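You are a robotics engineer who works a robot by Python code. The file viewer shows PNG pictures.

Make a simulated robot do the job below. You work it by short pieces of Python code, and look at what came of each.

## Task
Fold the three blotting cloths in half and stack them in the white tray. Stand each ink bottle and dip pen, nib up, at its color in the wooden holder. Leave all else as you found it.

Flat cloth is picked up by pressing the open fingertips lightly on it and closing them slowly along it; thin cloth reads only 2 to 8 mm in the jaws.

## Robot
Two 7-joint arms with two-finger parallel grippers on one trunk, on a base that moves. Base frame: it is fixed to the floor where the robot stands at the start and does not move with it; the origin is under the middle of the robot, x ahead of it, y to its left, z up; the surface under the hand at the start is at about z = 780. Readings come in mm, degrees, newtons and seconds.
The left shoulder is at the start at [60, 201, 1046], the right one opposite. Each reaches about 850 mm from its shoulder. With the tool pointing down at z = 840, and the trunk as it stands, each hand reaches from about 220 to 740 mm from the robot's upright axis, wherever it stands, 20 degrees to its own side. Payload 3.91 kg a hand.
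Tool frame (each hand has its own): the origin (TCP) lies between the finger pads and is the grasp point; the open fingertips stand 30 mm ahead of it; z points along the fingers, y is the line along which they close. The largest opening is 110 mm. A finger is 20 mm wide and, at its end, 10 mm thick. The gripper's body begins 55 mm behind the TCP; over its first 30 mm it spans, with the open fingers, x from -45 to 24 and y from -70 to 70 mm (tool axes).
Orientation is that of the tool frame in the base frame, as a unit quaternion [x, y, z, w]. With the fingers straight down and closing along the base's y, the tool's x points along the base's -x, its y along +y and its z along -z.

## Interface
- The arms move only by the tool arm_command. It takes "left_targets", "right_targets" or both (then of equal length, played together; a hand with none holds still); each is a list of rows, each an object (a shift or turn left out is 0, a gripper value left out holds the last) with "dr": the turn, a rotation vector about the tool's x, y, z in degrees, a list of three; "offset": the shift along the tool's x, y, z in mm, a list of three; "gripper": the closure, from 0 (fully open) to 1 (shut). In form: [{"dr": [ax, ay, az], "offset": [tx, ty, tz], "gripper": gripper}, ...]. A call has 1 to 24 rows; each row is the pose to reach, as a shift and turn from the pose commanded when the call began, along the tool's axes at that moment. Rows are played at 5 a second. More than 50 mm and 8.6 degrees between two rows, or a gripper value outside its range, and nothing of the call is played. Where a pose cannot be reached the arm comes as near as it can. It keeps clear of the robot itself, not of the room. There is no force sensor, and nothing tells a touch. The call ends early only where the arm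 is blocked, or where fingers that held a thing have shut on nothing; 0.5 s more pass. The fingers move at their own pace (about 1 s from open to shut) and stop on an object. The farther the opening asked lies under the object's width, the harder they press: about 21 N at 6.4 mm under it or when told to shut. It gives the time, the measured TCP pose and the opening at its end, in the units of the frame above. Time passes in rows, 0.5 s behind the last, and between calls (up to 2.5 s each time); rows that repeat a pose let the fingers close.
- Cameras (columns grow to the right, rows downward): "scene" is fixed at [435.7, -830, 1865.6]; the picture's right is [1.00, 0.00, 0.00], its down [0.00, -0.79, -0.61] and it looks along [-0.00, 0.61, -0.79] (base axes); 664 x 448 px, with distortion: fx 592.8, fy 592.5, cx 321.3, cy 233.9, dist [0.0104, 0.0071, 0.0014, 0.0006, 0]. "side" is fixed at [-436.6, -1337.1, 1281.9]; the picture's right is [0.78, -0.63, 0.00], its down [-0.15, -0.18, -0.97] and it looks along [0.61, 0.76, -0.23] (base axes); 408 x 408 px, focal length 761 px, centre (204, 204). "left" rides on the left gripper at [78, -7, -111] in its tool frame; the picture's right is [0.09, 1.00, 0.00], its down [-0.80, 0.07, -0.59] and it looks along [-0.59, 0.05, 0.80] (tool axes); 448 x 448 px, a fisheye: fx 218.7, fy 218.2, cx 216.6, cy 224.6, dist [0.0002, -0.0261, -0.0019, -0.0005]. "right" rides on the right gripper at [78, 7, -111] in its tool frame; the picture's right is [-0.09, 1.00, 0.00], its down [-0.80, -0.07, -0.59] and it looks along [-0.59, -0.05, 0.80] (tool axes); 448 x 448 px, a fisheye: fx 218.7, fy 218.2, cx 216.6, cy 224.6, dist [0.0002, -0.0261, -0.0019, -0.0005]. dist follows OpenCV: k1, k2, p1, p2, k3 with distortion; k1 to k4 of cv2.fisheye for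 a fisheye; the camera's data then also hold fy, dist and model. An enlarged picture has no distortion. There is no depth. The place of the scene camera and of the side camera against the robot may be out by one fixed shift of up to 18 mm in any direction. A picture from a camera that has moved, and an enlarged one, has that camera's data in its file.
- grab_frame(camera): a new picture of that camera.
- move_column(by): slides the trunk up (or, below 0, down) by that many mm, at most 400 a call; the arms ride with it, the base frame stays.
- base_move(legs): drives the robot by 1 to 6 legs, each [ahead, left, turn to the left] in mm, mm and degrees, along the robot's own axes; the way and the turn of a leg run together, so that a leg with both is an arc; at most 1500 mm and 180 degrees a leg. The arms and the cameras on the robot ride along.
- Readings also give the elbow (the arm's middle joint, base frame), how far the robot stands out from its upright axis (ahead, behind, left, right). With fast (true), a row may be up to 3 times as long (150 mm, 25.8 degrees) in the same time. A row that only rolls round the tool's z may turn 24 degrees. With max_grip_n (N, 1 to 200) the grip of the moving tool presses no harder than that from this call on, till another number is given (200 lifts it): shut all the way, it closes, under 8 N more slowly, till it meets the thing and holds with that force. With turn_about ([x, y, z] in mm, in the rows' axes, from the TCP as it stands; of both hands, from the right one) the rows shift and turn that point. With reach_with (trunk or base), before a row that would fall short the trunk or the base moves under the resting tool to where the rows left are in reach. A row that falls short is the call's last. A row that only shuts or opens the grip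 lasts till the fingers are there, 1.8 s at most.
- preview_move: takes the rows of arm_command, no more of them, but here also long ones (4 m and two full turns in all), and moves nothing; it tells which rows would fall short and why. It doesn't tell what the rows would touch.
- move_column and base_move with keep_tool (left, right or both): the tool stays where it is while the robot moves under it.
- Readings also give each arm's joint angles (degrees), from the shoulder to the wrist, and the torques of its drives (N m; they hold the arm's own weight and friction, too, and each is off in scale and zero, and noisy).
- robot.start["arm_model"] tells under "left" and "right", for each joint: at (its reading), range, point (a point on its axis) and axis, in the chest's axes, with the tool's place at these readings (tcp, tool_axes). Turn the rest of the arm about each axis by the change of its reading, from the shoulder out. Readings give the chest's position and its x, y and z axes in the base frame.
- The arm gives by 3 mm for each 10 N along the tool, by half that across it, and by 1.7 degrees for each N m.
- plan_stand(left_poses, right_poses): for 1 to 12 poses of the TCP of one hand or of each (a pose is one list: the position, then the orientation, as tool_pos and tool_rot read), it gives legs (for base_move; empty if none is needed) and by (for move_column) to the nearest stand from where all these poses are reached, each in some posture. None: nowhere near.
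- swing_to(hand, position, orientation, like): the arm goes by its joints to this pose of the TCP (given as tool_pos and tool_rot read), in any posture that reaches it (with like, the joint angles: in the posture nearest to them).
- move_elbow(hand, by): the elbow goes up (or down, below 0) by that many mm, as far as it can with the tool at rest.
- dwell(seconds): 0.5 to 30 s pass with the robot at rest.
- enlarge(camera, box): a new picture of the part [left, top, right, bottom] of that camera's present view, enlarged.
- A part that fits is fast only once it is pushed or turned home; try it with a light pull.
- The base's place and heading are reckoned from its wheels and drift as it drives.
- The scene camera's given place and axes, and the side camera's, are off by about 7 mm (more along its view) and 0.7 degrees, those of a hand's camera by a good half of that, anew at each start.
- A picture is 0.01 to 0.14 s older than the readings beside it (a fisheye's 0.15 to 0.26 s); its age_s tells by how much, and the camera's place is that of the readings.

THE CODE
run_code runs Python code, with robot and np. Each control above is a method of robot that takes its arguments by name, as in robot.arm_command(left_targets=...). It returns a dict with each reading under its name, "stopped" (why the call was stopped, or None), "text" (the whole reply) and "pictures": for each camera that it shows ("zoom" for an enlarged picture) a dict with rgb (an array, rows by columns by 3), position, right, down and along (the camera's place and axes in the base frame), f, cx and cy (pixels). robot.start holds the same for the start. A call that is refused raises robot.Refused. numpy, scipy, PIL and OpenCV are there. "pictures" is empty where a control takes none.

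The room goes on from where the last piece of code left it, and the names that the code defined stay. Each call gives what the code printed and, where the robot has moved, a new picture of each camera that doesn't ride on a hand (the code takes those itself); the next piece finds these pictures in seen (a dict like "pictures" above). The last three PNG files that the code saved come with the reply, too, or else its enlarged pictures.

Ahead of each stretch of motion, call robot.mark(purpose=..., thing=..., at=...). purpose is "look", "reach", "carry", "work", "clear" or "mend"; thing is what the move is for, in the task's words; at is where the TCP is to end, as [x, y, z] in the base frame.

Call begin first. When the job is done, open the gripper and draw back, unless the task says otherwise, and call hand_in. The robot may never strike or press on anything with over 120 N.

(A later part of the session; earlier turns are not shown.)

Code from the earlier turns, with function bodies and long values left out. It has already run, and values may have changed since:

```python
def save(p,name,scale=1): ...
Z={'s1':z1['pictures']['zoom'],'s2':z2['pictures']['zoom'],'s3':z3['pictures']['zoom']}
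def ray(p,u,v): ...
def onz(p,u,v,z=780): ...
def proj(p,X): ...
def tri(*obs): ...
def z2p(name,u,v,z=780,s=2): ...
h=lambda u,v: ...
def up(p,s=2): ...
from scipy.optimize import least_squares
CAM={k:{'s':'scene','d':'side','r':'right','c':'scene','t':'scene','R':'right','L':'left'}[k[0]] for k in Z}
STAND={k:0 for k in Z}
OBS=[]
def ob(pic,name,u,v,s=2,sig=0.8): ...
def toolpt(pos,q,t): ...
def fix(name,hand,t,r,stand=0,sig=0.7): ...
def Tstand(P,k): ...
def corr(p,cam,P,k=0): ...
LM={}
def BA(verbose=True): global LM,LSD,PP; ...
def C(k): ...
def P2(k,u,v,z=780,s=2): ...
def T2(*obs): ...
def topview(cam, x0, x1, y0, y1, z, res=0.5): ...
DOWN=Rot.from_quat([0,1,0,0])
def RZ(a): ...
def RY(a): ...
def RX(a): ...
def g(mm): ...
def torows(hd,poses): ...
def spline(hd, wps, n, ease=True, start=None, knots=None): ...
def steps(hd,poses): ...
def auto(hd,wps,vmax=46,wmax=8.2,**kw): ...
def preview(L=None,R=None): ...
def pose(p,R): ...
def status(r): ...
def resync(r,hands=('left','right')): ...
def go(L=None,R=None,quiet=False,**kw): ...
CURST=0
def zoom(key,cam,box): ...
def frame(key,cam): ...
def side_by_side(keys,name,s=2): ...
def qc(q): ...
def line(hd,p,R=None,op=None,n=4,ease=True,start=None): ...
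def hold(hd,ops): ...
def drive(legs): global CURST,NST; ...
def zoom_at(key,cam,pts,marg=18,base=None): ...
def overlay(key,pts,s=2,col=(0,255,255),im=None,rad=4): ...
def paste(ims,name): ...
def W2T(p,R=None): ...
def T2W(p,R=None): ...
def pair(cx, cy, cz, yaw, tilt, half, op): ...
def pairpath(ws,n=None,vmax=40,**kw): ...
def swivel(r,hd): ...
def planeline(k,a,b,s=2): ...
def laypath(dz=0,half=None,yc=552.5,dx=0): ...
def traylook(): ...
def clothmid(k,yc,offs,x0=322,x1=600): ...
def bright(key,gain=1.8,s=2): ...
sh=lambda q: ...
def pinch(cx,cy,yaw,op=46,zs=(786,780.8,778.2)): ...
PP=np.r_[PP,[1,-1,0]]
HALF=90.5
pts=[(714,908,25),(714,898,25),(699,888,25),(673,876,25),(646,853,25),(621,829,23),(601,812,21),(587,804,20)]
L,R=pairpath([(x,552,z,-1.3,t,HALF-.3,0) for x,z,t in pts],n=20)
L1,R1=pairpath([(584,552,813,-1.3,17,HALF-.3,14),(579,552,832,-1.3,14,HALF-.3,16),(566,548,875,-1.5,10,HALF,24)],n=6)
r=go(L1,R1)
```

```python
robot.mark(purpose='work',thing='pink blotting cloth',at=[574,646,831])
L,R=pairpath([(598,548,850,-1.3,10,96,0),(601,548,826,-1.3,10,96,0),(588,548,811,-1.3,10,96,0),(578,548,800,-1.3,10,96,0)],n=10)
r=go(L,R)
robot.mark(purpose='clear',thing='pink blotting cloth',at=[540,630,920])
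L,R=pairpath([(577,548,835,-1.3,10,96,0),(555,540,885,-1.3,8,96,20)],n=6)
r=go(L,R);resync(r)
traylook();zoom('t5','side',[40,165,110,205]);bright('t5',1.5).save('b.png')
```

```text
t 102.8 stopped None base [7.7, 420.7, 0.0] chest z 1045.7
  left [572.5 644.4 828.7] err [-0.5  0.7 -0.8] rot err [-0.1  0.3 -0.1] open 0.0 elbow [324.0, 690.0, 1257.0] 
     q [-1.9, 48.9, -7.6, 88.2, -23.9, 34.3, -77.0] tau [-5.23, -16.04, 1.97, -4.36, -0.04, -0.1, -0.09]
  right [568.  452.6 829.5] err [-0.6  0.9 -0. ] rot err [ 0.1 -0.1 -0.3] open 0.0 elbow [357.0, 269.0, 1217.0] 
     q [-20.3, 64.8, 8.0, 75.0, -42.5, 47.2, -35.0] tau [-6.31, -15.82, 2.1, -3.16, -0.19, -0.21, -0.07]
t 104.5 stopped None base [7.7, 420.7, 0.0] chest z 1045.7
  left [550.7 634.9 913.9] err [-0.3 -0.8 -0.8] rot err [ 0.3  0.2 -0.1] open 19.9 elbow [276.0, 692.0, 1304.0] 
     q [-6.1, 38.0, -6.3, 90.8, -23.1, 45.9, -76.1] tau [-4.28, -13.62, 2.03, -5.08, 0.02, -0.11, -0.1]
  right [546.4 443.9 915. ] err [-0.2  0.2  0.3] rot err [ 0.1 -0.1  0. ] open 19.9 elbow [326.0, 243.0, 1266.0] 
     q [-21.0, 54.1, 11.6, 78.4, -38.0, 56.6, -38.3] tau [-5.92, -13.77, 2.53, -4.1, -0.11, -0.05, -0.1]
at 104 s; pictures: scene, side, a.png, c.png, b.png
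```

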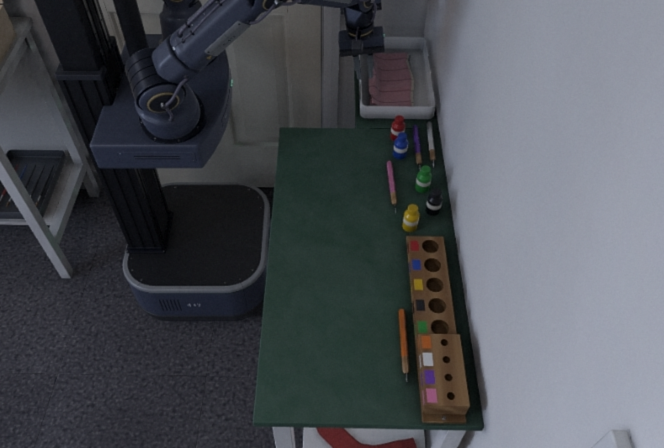

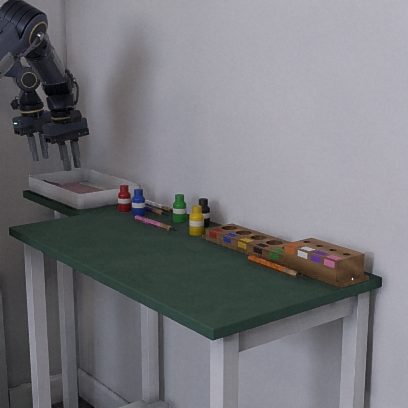

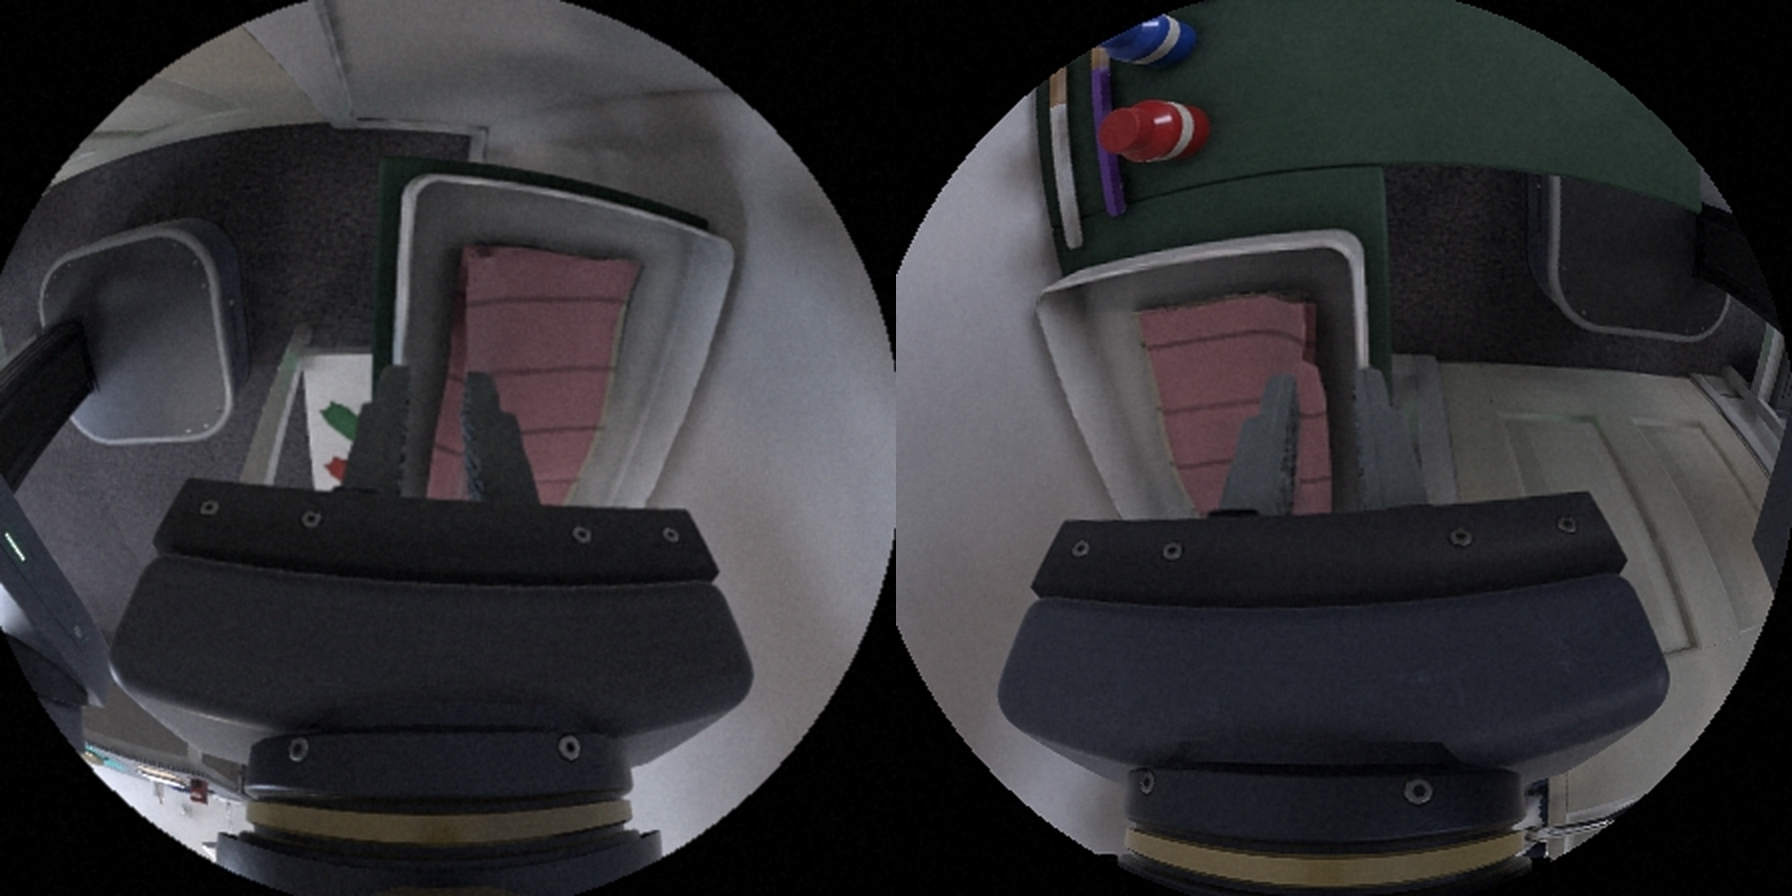

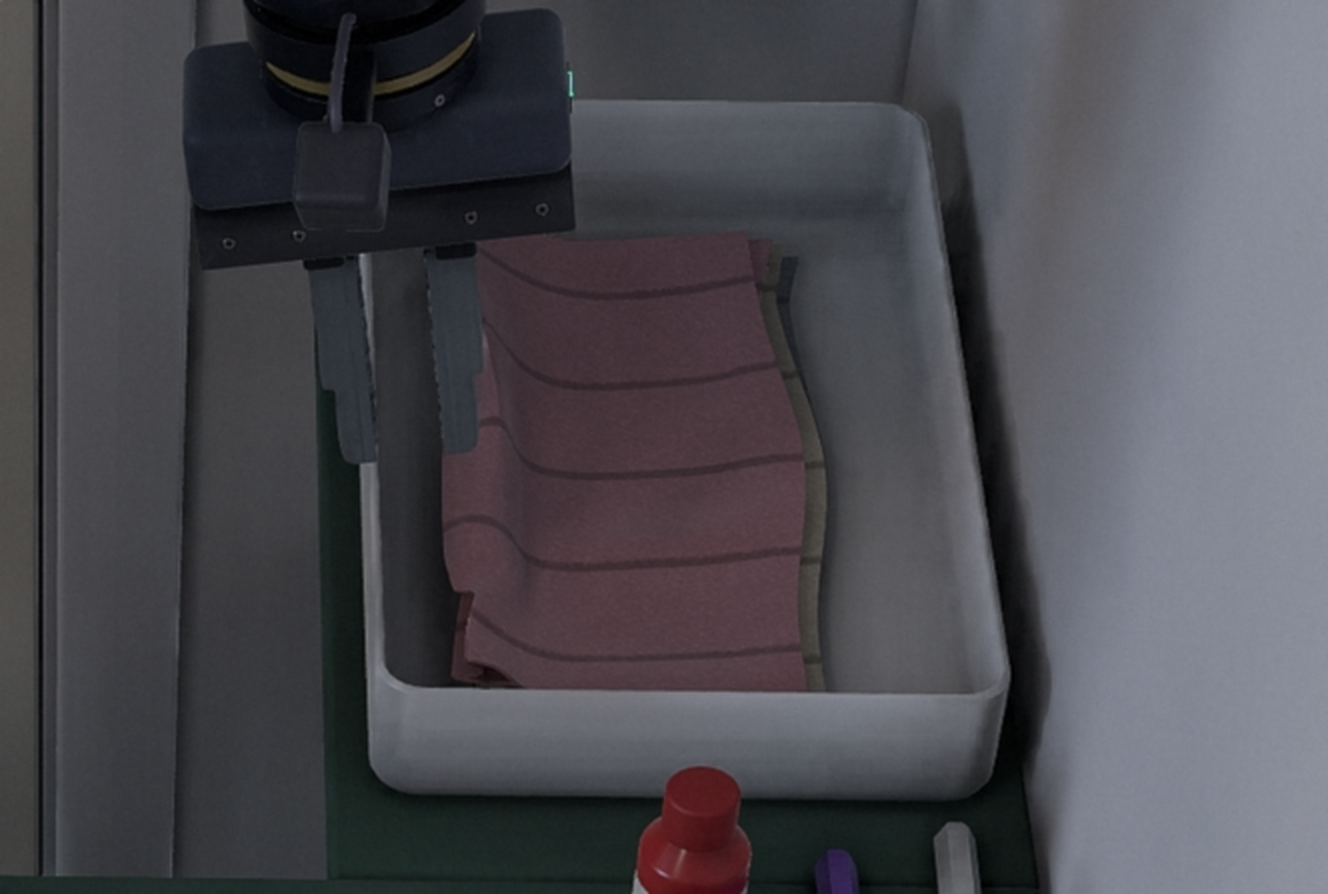

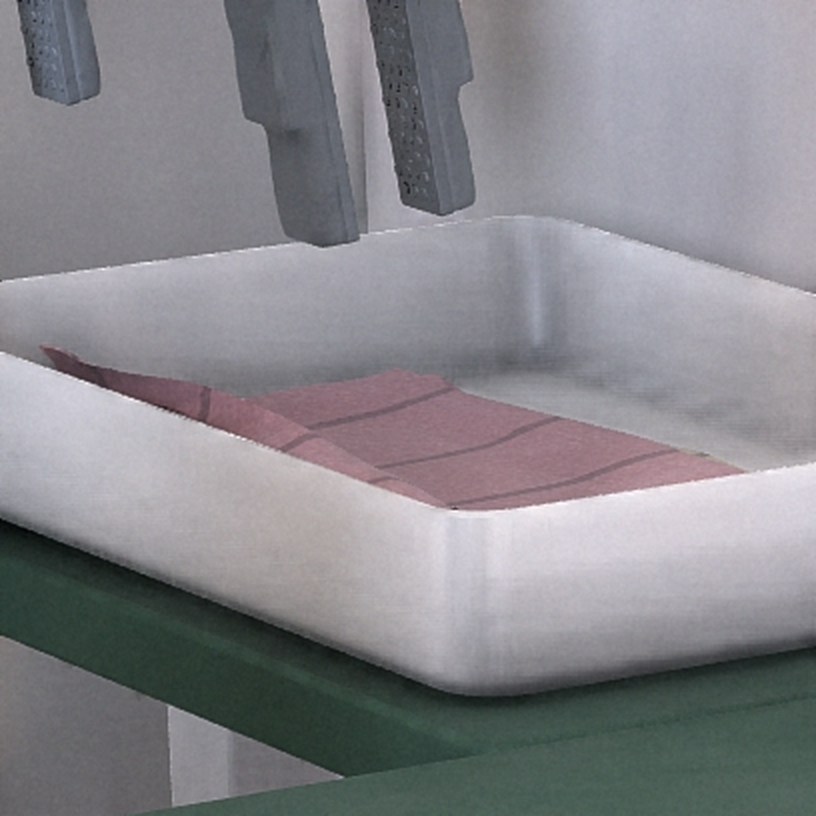

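```python
from scipy.ndimage import map_coordinates, gaussian_filter
def projN(c,X):
    P=np.asarray(X,float)-c['position']; x,y,z=P@c['right'],P@c['down'],P@c['along']
    return np.stack([c['cx']+c['f']*x/z,c['cy']+c['f']*y/z],-1)
def samp(k,uv,sig=0.6):
    im=np.asarray(Z[k]['rgb']).astype(float)
    return np.stack([map_coordinates(gaussian_filter(im[...,i],sig),[uv[...,1]-.5,uv[...,0]-.5],order=1,mode='constant',cval=np.nan) for i in range(3)],-1)
def fitcircle(k,c0,r0,w=3.0):
    c=np.array(c0,float); r=r0; cam=C(k)
    for it,ww in enumerate((w,1.5)):
        an=np.radians(np.arange(0,360,5)); rr=r+np.arange(-ww,ww+.01,.1)
        X=c+np.stack([np.outer(np.cos(an),rr),np.outer(np.sin(an),rr),np.zeros((len(an),len(rr)))],-1)
        I=samp(k,projN(cam,X)).sum(-1); G=np.gradient(I,axis=1); ok=~np.isnan(G).any(1)
        if ok.sum()<45: return None
        j=np.nanargmax(G[ok],1); pts=X[ok][np.arange(ok.sum()),j][:,:2]
        s=least_squares(lambda p:np.linalg.norm(pts-p[:2],axis=1)-p[2],[c[0],c[1],r],loss='cauchy',f_scale=.25); c[:2]=s.x[:2]; r=s.x[2]
    return c,r,np.median(abs(s.fun))
LM.setdefault('hole_green',np.array([673,-258.5,805.]))
HB={n:LM['hole_'+n].copy() for n in('red','blue','yellow','black','green')}
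with np.printoptions(precision=2):
  for n in HB:
    for k in('s2','r14','l10','l2','r12','r10','r15','r1'):
        f=fitcircle(k,[*HB[n][:2],805.0],18.5)
        if f and f[2]<.3: print(n,k,f[0],round(2*f[1],2),round(f[2],2))
  for n in('orange','white','purple','pink'):
    for k in('s3','r5','l2','d2'):
        f=fitcircle(k,[*LM['hole_'+n][:2],829.0],7.6,2)
        if f and f[2]<.3: print(n,k,f[0],round(2*f[1],2),round(f[2],2))
  for n in LM:
    if n[:3] in('lab','hol','cap','nib'): print(n,LM[n])
paste([overlay('r14',LM.values()),overlay('l10',LM.values())],'a.png')
```

```text
red s2 [677.28 -54.88 805.  ] 36.68 0.12
red r14 [677.95 -52.48 805.  ] 36.81 0.18
red l10 [677.65 -52.54 805.  ] 36.65 0.27
red r10 [676.7  -54.59 805.  ] 36.57 0.2
red r1 [677.95 -54.81 805.  ] 36.85 0.13
blue s2 [ 676.27 -105.8   805.  ] 36.66 0.1
blue r14 [ 676.9  -103.46  805.  ] 36.71 0.17
blue r10 [ 675.67 -105.23  805.  ] 36.57 0.14
blue r1 [ 676.91 -105.74  805.  ] 36.86 0.24
yellow s2 [ 675.19 -156.67  805.  ] 36.71 0.12
yellow r14 [ 675.81 -154.47  805.  ] 36.62 0.2
yellow l2 [ 674.97 -156.77  805.  ] 36.76 0.12
yellow r1 [ 675.56 -156.69  805.  ] 36.75 0.16
black s2 [ 674.16 -207.55  805.  ] 36.67 0.1
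black r14 [ 674.75 -205.24  805.  ] 36.63 0.15
black l2 [ 673.88 -207.57  805.  ] 36.69 0.19
black r12 [ 672.73 -207.82  805.  ] 36.57 0.25
black r15 [ 674.74 -205.19  805.  ] 36.74 0.21
black r1 [ 674.54 -207.54  805.  ] 36.88 0.22
green s2 [ 673.11 -258.44  805.  ] 36.71 0.13
green r14 [ 673.61 -256.02  805.  ] 36.7 0.11
green l2 [ 672.82 -258.35  805.  ] 36.41 0.22
green r12 [ 671.58 -257.97  805.  ] 36.12 0.18
green r15 [ 673.67 -255.96  805.  ] 36.78 0.14
green r1 [ 673.2 -258.3  805. ] 36.86 0.18
orange s3 [ 672.26 -304.37  829.  ] 14.67 0.1
orange r5 [ 673.1  -303.53  829.  ] 15.01 0.12
orange l2 [ 672.14 -304.37  829.  ] 14.67 0.23
white s3 [ 671.54 -340.31  829.  ] 14.66 0.09
white r5 [ 672.16 -339.7   829.  ] 14.81 0.12
white l2 [ 671.42 -340.35  829.  ] 14.49 0.26
white d2 [ 670.83 -341.    829.  ] 14.55 0.22
purple s3 [ 670.81 -376.2   829.  ] 14.66 0.06
purple r5 [ 671.28 -375.81  829.  ] 14.93 0.13
purple d2 [ 670.08 -376.82  829.  ] 14.8 0.19
pink s3 [ 670.02 -412.13  829.  ] 14.68 0.09
pink r5 [ 670.27 -411.96  829.  ] 14.83 0.12
pink d2 [ 669.29 -412.67  829.  ] 14.55 0.28
cap_black [700.24  69.73 846.73]
cap_blue [637.52 258.44 846.89]
cap_green [682.93 142.82 846.75]
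cap_red [635.62 323.49 846.63]
cap_yellow [641.33  21.37 847.37]
hole_black [ 674.04 -207.36  804.8 ]
hole_blue [ 676.35 -105.03  803.62]
hole_orange [ 672.12 -304.37  829.15]
hole_pink [ 669.95 -412.19  829.16]
hole_purple [ 670.68 -376.32  829.12]
hole_red [677.17 -54.42 804.72]
hole_white [ 671.66 -340.3   828.95]
hole_yellow [ 675.4  -156.12  804.36]
lab_black [ 639.18 -206.76  805.47]
lab_blue [ 641.48 -104.95  805.41]
lab_green [ 637.97 -257.34  805.23]
lab_orange [ 637.25 -303.52  829.68]
lab_pink [ 634.87 -411.19  829.64]
lab_purple [ 635.76 -375.23  829.72]
lab_red [642.47 -53.96 805.47]
lab_white [ 636.62 -339.24  829.73]
lab_yellow [ 640.25 -155.97  805.52]
nib_orange [ 599.14 -376.09  785.12]
nib_pink [612.08  58.61 784.25]
nib_purple [682.99 192.79 785.25]
nib_white [718.2  205.45 785.55]
hole_green [ 673.  -258.5  805. ]
at 104 s; pictures: a.png
```

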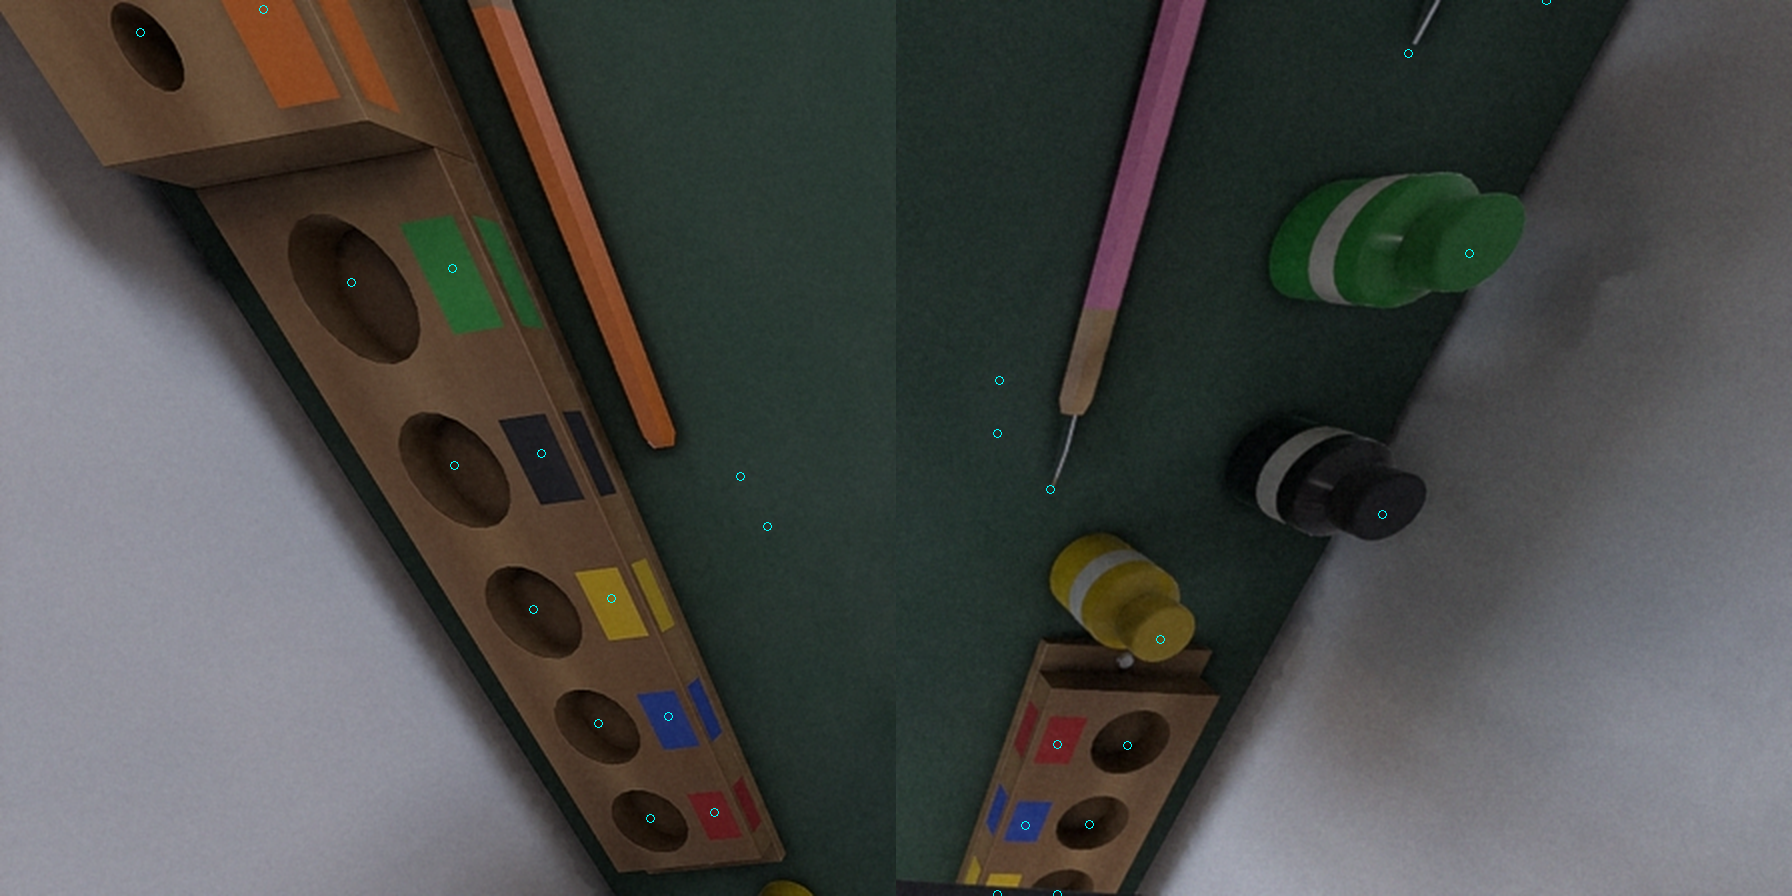

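```python
HOLE={'red':(677.3,-54.9),'blue':(676.25,-105.8),'yellow':(675.2,-156.7),'black':(674.15,-207.55),'green':(673.1,-258.4),
      'orange':(672.25,-304.35),'white':(671.55,-340.3),'purple':(670.8,-376.2),'pink':(670.05,-412.1)}
def sampim(im,uv): return np.stack([map_coordinates(im[...,i],[uv[...,1]-.5,uv[...,0]-.5],order=1,mode='constant',cval=np.nan) for i in range(3)],-1)
def edges(k,p0,ax,r,ss,w,rtol=0.6):
    cam=C(k); im=gaussian_filter(np.sqrt(np.asarray(Z[k]['rgb']).astype(float)),(0.7,0.7,0)); out=[]
    for s in ss:
        P=p0+ax*s; v=P-cam['position']; v-=ax*(v@ax); D=np.linalg.norm(v); n=np.cross(ax,v/D); re=r/np.sqrt(1-(r/D)**2)
        t=np.arange(-re-w-rtol-.5,re+w+rtol+.5,.05); 
        X=P+t[None,:,None]*n+np.array([-1,-.5,0,.5,1])[:,None,None]*ax
        I=sampim(im,projN(cam,X)).mean(0)
        if np.isnan(I).any(): continue
        G=np.linalg.norm(np.gradient(I,axis=0),axis=1); G=np.sqrt(G)
        cs=np.arange(-w,w+.01,.05); rs=re+np.arange(-rtol,rtol+.01,.05)
        S=np.interp(cs[:,None]-rs[None],t,G)*np.interp(cs[:,None]+rs[None],t,G)
        i,j=np.unravel_index(S.argmax(),S.shape); Q=P+cs[i]*n
        m=np.cross(ax,Q-cam['position']); m/=np.linalg.norm(m)
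        out.append((s,m,Q,rs[j]*r/re,cs[i],k))
    return out
def fitaxis(keys,p0,ax,r,ss,w=3.0,tilt=True,rtol=0.6,verbose=True,tsig=3.0):
    p0=np.array(p0,float); ax=np.array(ax,float)/np.linalg.norm(ax); ax0=ax.copy()
    for ww in (w,1.0):
        E=sum([edges(k,p0,ax,r,ss,ww,rtol) for k in keys],[])
        e1=np.cross(ax,[.3,.5,.81] if abs(ax[2])<.7 else [0,1,0]); e1/=np.linalg.norm(e1); e2=np.cross(ax,e1); sm=np.mean(ss)
        def f(x):
            a=ax+x[2]*e1+x[3]*e2
            return np.r_[[(p0+ax*sm+x[0]*e1+x[1]*e2+a*(s-sm)-Q)@m for s,m,Q,*_ in E],x[:2]*.01,np.degrees(a-ax0)/tsig*.2 if tilt else (a-ax0)*1e3]
        x0=np.zeros(4); x0[:2]=least_squares(lambda y:f(np.r_[y,0,0]),x0[:2],loss='soft_l1',f_scale=.1).x
        s=least_squares(f,x0,loss='cauchy',f_scale=.2); x=s.x
        pm=p0+ax*sm+x[0]*e1+x[1]*e2; ax=ax+x[2]*e1+x[3]*e2; ax/=np.linalg.norm(ax); p0=pm-ax*sm
    res=s.fun[:len(E)]
    if verbose:
        for k in keys:
            I=[i for i,e in enumerate(E) if e[5]==k]
            if I: print('   ',k,len(I),'dia %.2f'%(2*np.median([E[i][3] for i in I])),'res med %.2f mad %.2f'%(np.median(res[I]),np.median(abs(res[I]))))
    return p0,ax
np.set_printoptions(precision=2,suppress=True)
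zoom('sb','scene',[380,110,455,185]);zoom('sb2','scene',[380,160,455,240]);zoom('db','side',[112,178,180,240]);zoom('db2','side',[160,185,225,245])
BOT={}
for n in('red','blue','green','black','yellow'):
    p,a=fitaxis(['sb','sb2','db','db2'],[*LM['cap_'+n][:2],780],[0,0,1],17,np.arange(6,40,2.),tilt=False); BOT[n]=p; print(n,p,LM['cap_'+n])
paste([up(Z['sb'],2)],'a.png');paste([up(Z['db'],2),up(Z['db2'],2)],'b.png')
```

```text
sb 17 dia 34.60 res med -0.01 mad 0.09
    db 17 dia 34.00 res med -0.03 mad 0.17
red [636.07 324.27 780.  ] [635.62 323.49 846.63]
    sb 17 dia 34.30 res med 0.01 mad 0.04
    db 17 dia 34.20 res med 0.02 mad 0.07
blue [637.71 259.12 780.  ] [637.52 258.44 846.89]
    sb 11 dia 34.50 res med 0.01 mad 0.04
    sb2 17 dia 34.20 res med 0.01 mad 0.04
    db2 17 dia 33.90 res med -0.01 mad 0.09
green [683.51 143.55 780.  ] [682.93 142.82 846.75]
    sb2 17 dia 33.50 res med -0.05 mad 0.20
    db2 17 dia 33.90 res med -0.02 mad 0.27
black [700.72  70.94 780.  ] [700.24  69.73 846.73]
    sb2 17 dia 34.20 res med 0.01 mad 0.01
    db2 17 dia 34.20 res med -0.00 mad 0.05
yellow [641.4   21.39 780.  ] [641.33  21.37 847.37]
at 104 s; pictures: a.png, b.png
```

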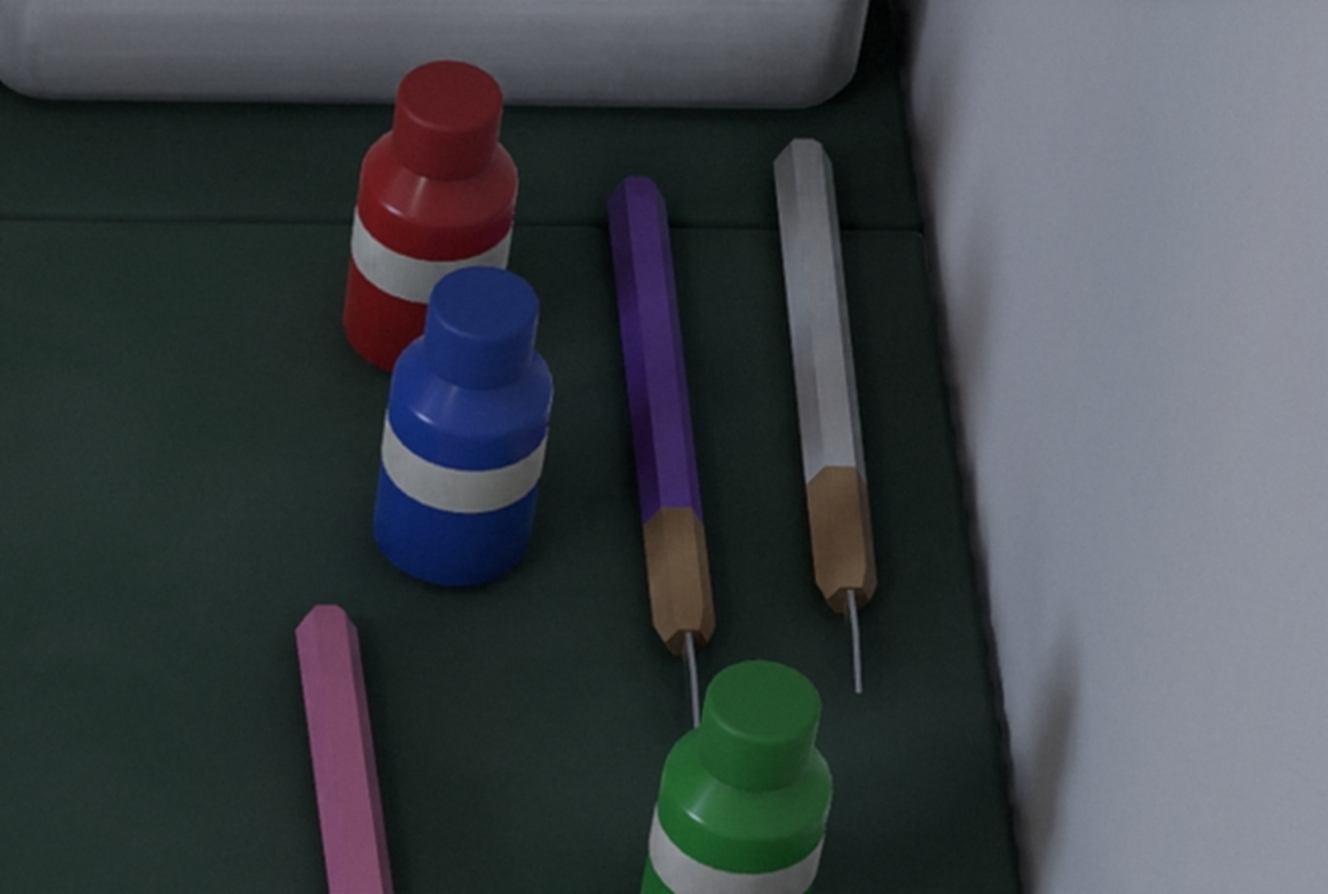

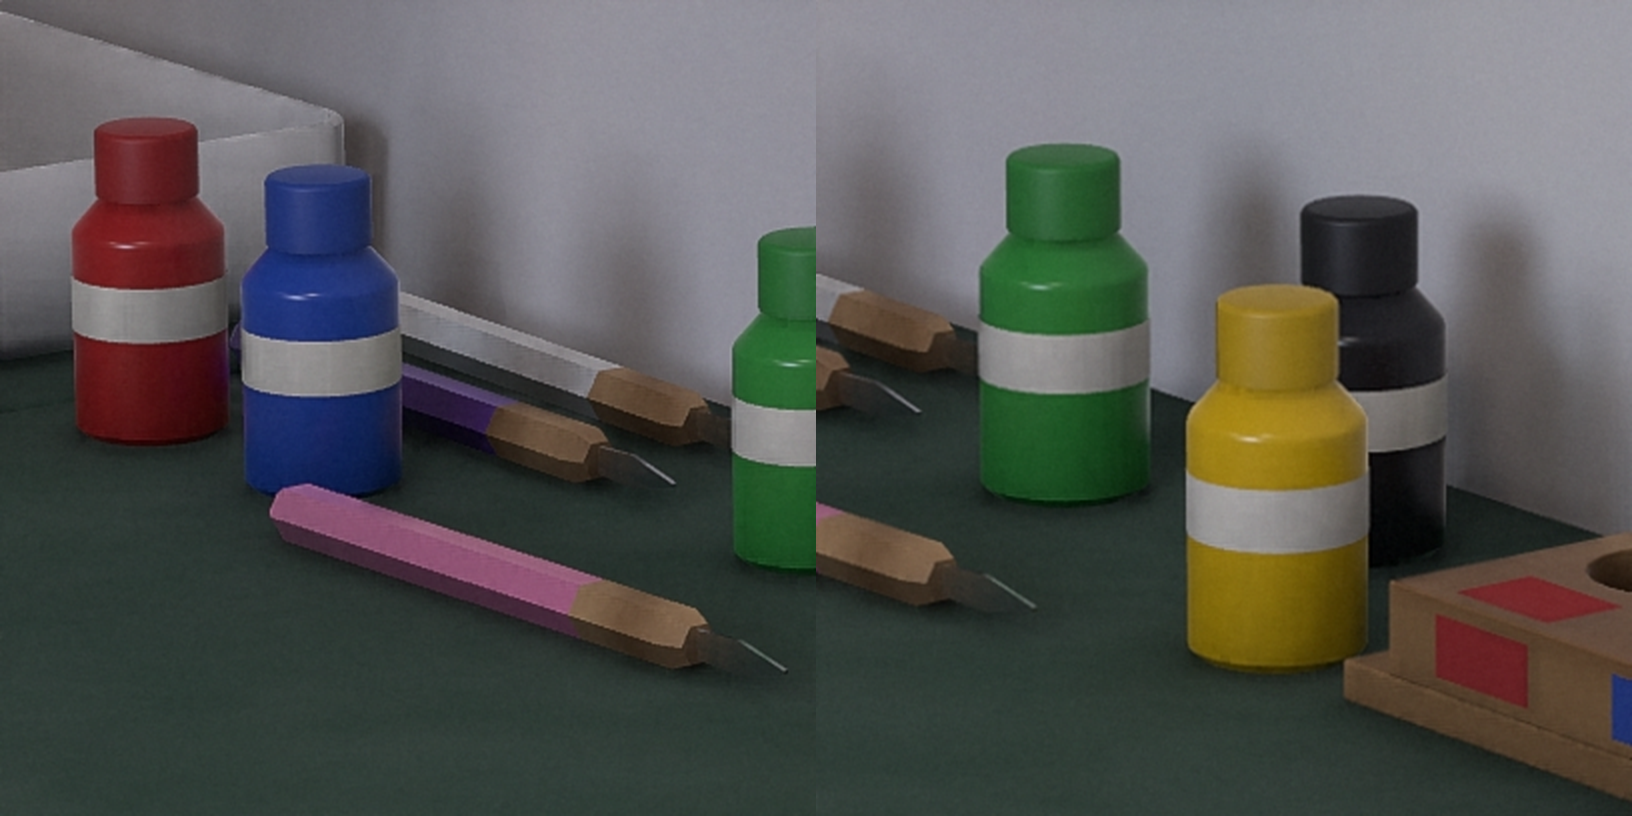

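```python
def bot_pose(x,y,zb,yaw=0,tilt=30):
    # tool pose (world) that holds a bottle, whose bottom centre is at x,y,zb, by its cap
    R=RZ(yaw)*RY(-tilt)*DOWN; tip=np.array([x,y,zb])+RZ(yaw).apply([4,0,56.5])
    return tip-R.apply([0,0,30]),R
def pen_pick_pose(P,yaw=0,roll=0,d=4.6):
    # P: point on the pen's axis; butt toward +y (tool +x)
    R=RZ(yaw)*RY(-roll)*RZ(-90)*DOWN
    return np.array(P,float)-R.apply([0,0,30-d]),R
def pen_up_pose(P,yaw=0,d=4.6):
    R=RZ(yaw)*RY(-90)*DOWN
    return np.array(P,float)-R.apply([0,0,30-d]),R
S_=np.array([10,530,0.])
def v(p): return (p[0]+S_,p[1],0.7)
seq=[bot_pose(640,143,830),bot_pose(683.5,143,780),bot_pose(683,143,870),bot_pose(673,-258,870),bot_pose(673,-258,786),bot_pose(673,-258,830),bot_pose(700,70,830),bot_pose(700,70,780),bot_pose(636,324,850),bot_pose(636,324,780)]
Rpark=(np.array([308,200,960.]),DOWN,g(30))
print(preview([v(p) for p in seq],[Rpark]*len(seq)))
for roll in (0,6,10):
    seq=[pen_pick_pose([640,256,860],0,roll),pen_pick_pose([685,256,786],0,roll),pen_pick_pose([660,256,880],0,roll)]
    print(roll,preview([v(p) for p in seq],[Rpark]*len(seq)))
for yaw in (0,-15,-25):
    seq=[pen_pick_pose([610,120,860]),pen_pick_pose([610,120,786]),pen_pick_pose([590,100,900]),pen_up_pose([600,-300,960],yaw),pen_up_pose([670,-412,950],yaw),pen_up_pose([670,-412,892],yaw)]
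    print(yaw,preview([v(p) for p in seq],[Rpark]*len(seq)))
```

```text
every row is in reach
0 every row is in reach
6 every row is in reach
10 every row is in reach
0 every row is in reach
-15 every row is in reach
-25 every row is in reach
at 104 s; pictures: scene, side
```

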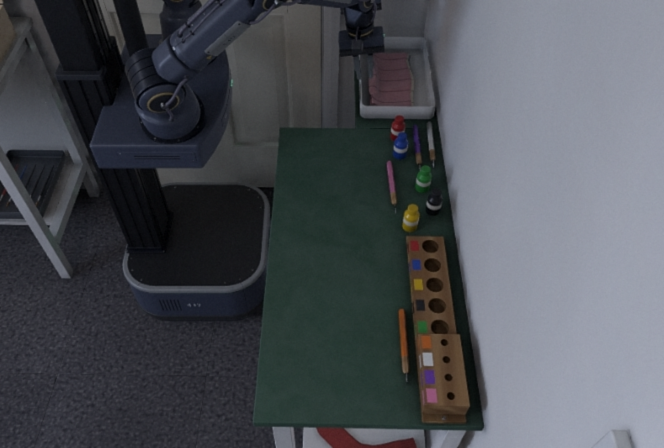

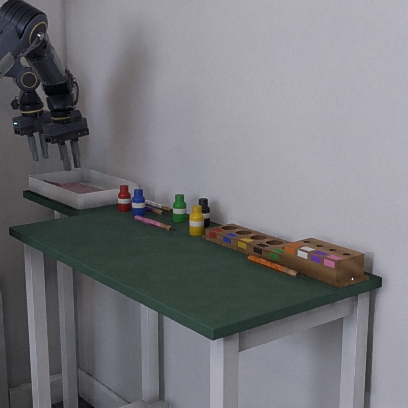

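```python
robot.mark(purpose='reach',thing='green ink bottle',at=[672,143,862])
pl,Rl=bot_pose(655,648,826)
Lw=[(*W2T(pl,Rl),44)]; Rw=[([430,330,950],RZ(45)*DOWN,30),([308,200,960.],DOWN,30)]
n=max(auto('left',Lw),auto('right',Rw)); L=spline('left',Lw,n);R=spline('right',Rw,n)
print(n,preview(L,R))
r=go(L,R);resync(r);print(r['stands out'])
r=drive([[-8,-530,0]]);r=robot.dwell(seconds=0.5);resync(r);status(r)
PP=np.r_[PP,[0,0,0]]
r8_=r
frame('L2','left');frame('R2','right');paste([overlay('L2',LM.values()),overlay('R2',LM.values())],'a.png')
```

```text
14 every row is in reach
t 108.4 stopped None base [7.7, 420.7, 0.0] chest z 1045.3
  left [642.5 647.7 909. ] err [0.5  0.1  0.52] rot err [-0.11  0.2  -0.03] open 43.7 elbow [302.0, 635.0, 1291.0] 
     q [-17.1, 46.0, -28.3, 86.9, 5.0, 19.7, -7.5] tau [-5.23, -14.88, 0.29, -5.31, 0.02, -0.59, -0.06]
  right [308.4 200.4 959.8] err [ 0.4  0.4 -0.2] rot err [ 0.34  0.23 -0.11] open 28.9 elbow [85.0, 106.0, 1364.0] 
     q [-13.8, 2.6, -8.4, 131.8, -25.3, 50.5, 22.7] tau [-2.38, -2.82, 1.39, -3.47, 0.01, 0.04, -0.01]
[660.0, 290.0, 290.0, 380.0]
t 111.5 stopped None base [8.0, -115.7, 0.1] chest z 1045.3
  left [639.1 113.2 908.7] err [0. 0. 0.] rot err [ 0.  0. -0.] open 43.7 elbow [298.0, 100.0, 1290.0] 
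     q [-17.0, 46.0, -28.3, 86.9, 5.0, 19.7, -7.5] tau [-5.98, -14.94, 0.11, -5.2, -0.01, -0.56, -0.03]
  right [ 305.  -334.1  959.5] err [0. 0. 0.] rot err [ 0. -0.  0.] open 28.9 elbow [82.0, -430.0, 1364.0] 
     q [-13.9, 2.7, -8.4, 131.9, -25.3, 50.4, 22.8] tau [-1.55, -3.76, 0.91, -3.26, -0.09, -0.07, -0.07]
t 112.1 stopped None base [8.0, -115.7, 0.1] chest z 1045.3
  left [638.9 112.8 909. ] err [0. 0. 0.] rot err [0. 0. 0.] open 43.7 elbow [298.0, 100.0, 1290.0] 
     q [-17.0, 46.0, -28.2, 86.9, 5.0, 19.7, -7.6] tau [-5.23, -15.09, 0.36, -5.55, 0.01, -0.58, -0.06]
  right [ 304.7 -334.6  959.5] err [0. 0. 0.] rot err [0. 0. 0.] open 28.9 elbow [82.0, -430.0, 1364.0] 
     q [-13.8, 2.6, -8.4, 131.9, -25.3, 50.4, 22.8] tau [-2.17, -3.05, 1.24, -3.32, -0.04, -0.04, -0.04]
at 112 s; pictures: scene, side, a.png
```

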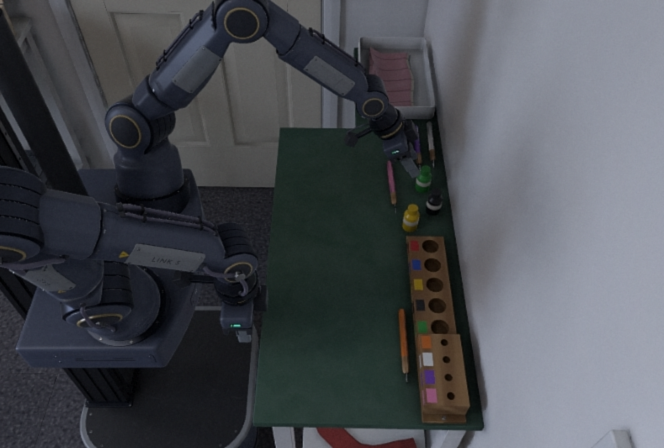

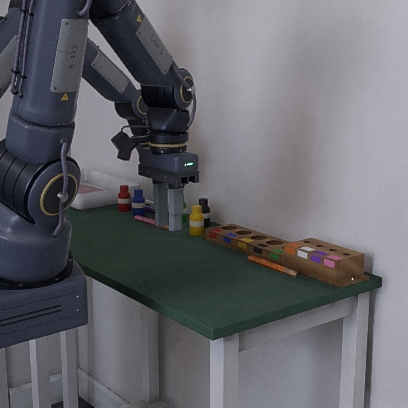

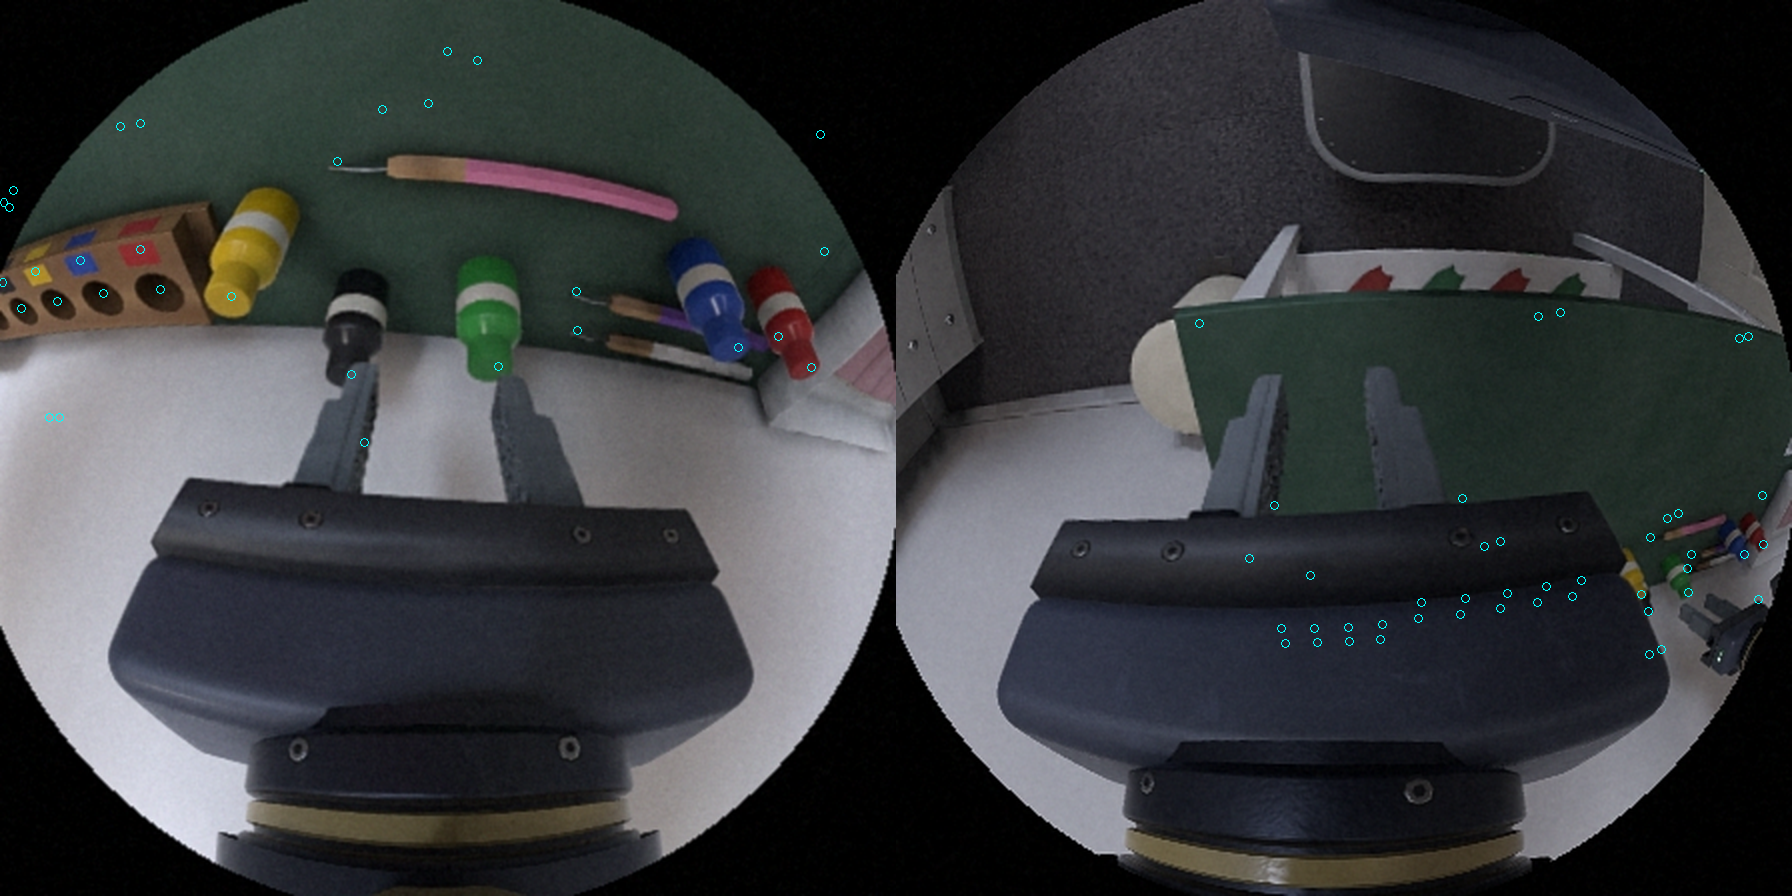

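```python
zoom('l11','left',[12,85,150,175]);zoom('l12','left',[155,65,300,200]);zoom('l13','left',[280,85,400,200])
zoom('s6','scene',[375,125,440,195]);zoom('d6','side',[140,160,215,240])
for n,q in dict(nib_pink=(330,168),cap_green=(491,366),cap_yellow=(227,299),lab_red=(139,252),cap_blue=(731,348)).items(): ob('L2',n,*q,sig=1.5)
Z['L2a']=Z['L2'];CAM['L2a']='left';STAND['L2a']=CURST
OBS[:]=[(('L2a',)+o[1:]) if o[0]=='L2' else o for o in OBS]
BA(False);print(PP[-3:])
paste([overlay('l11',LM.values(),rad=2),overlay('l12',LM.values(),rad=2)],'a.png');paste([overlay('l13',LM.values(),rad=2),up(Z['d6'])],'b.png');up(Z['s6']).save('c.png')
```

```text
[-2.42  3.53 -0.05]
at 112 s; pictures: a.png, b.png, c.png
```

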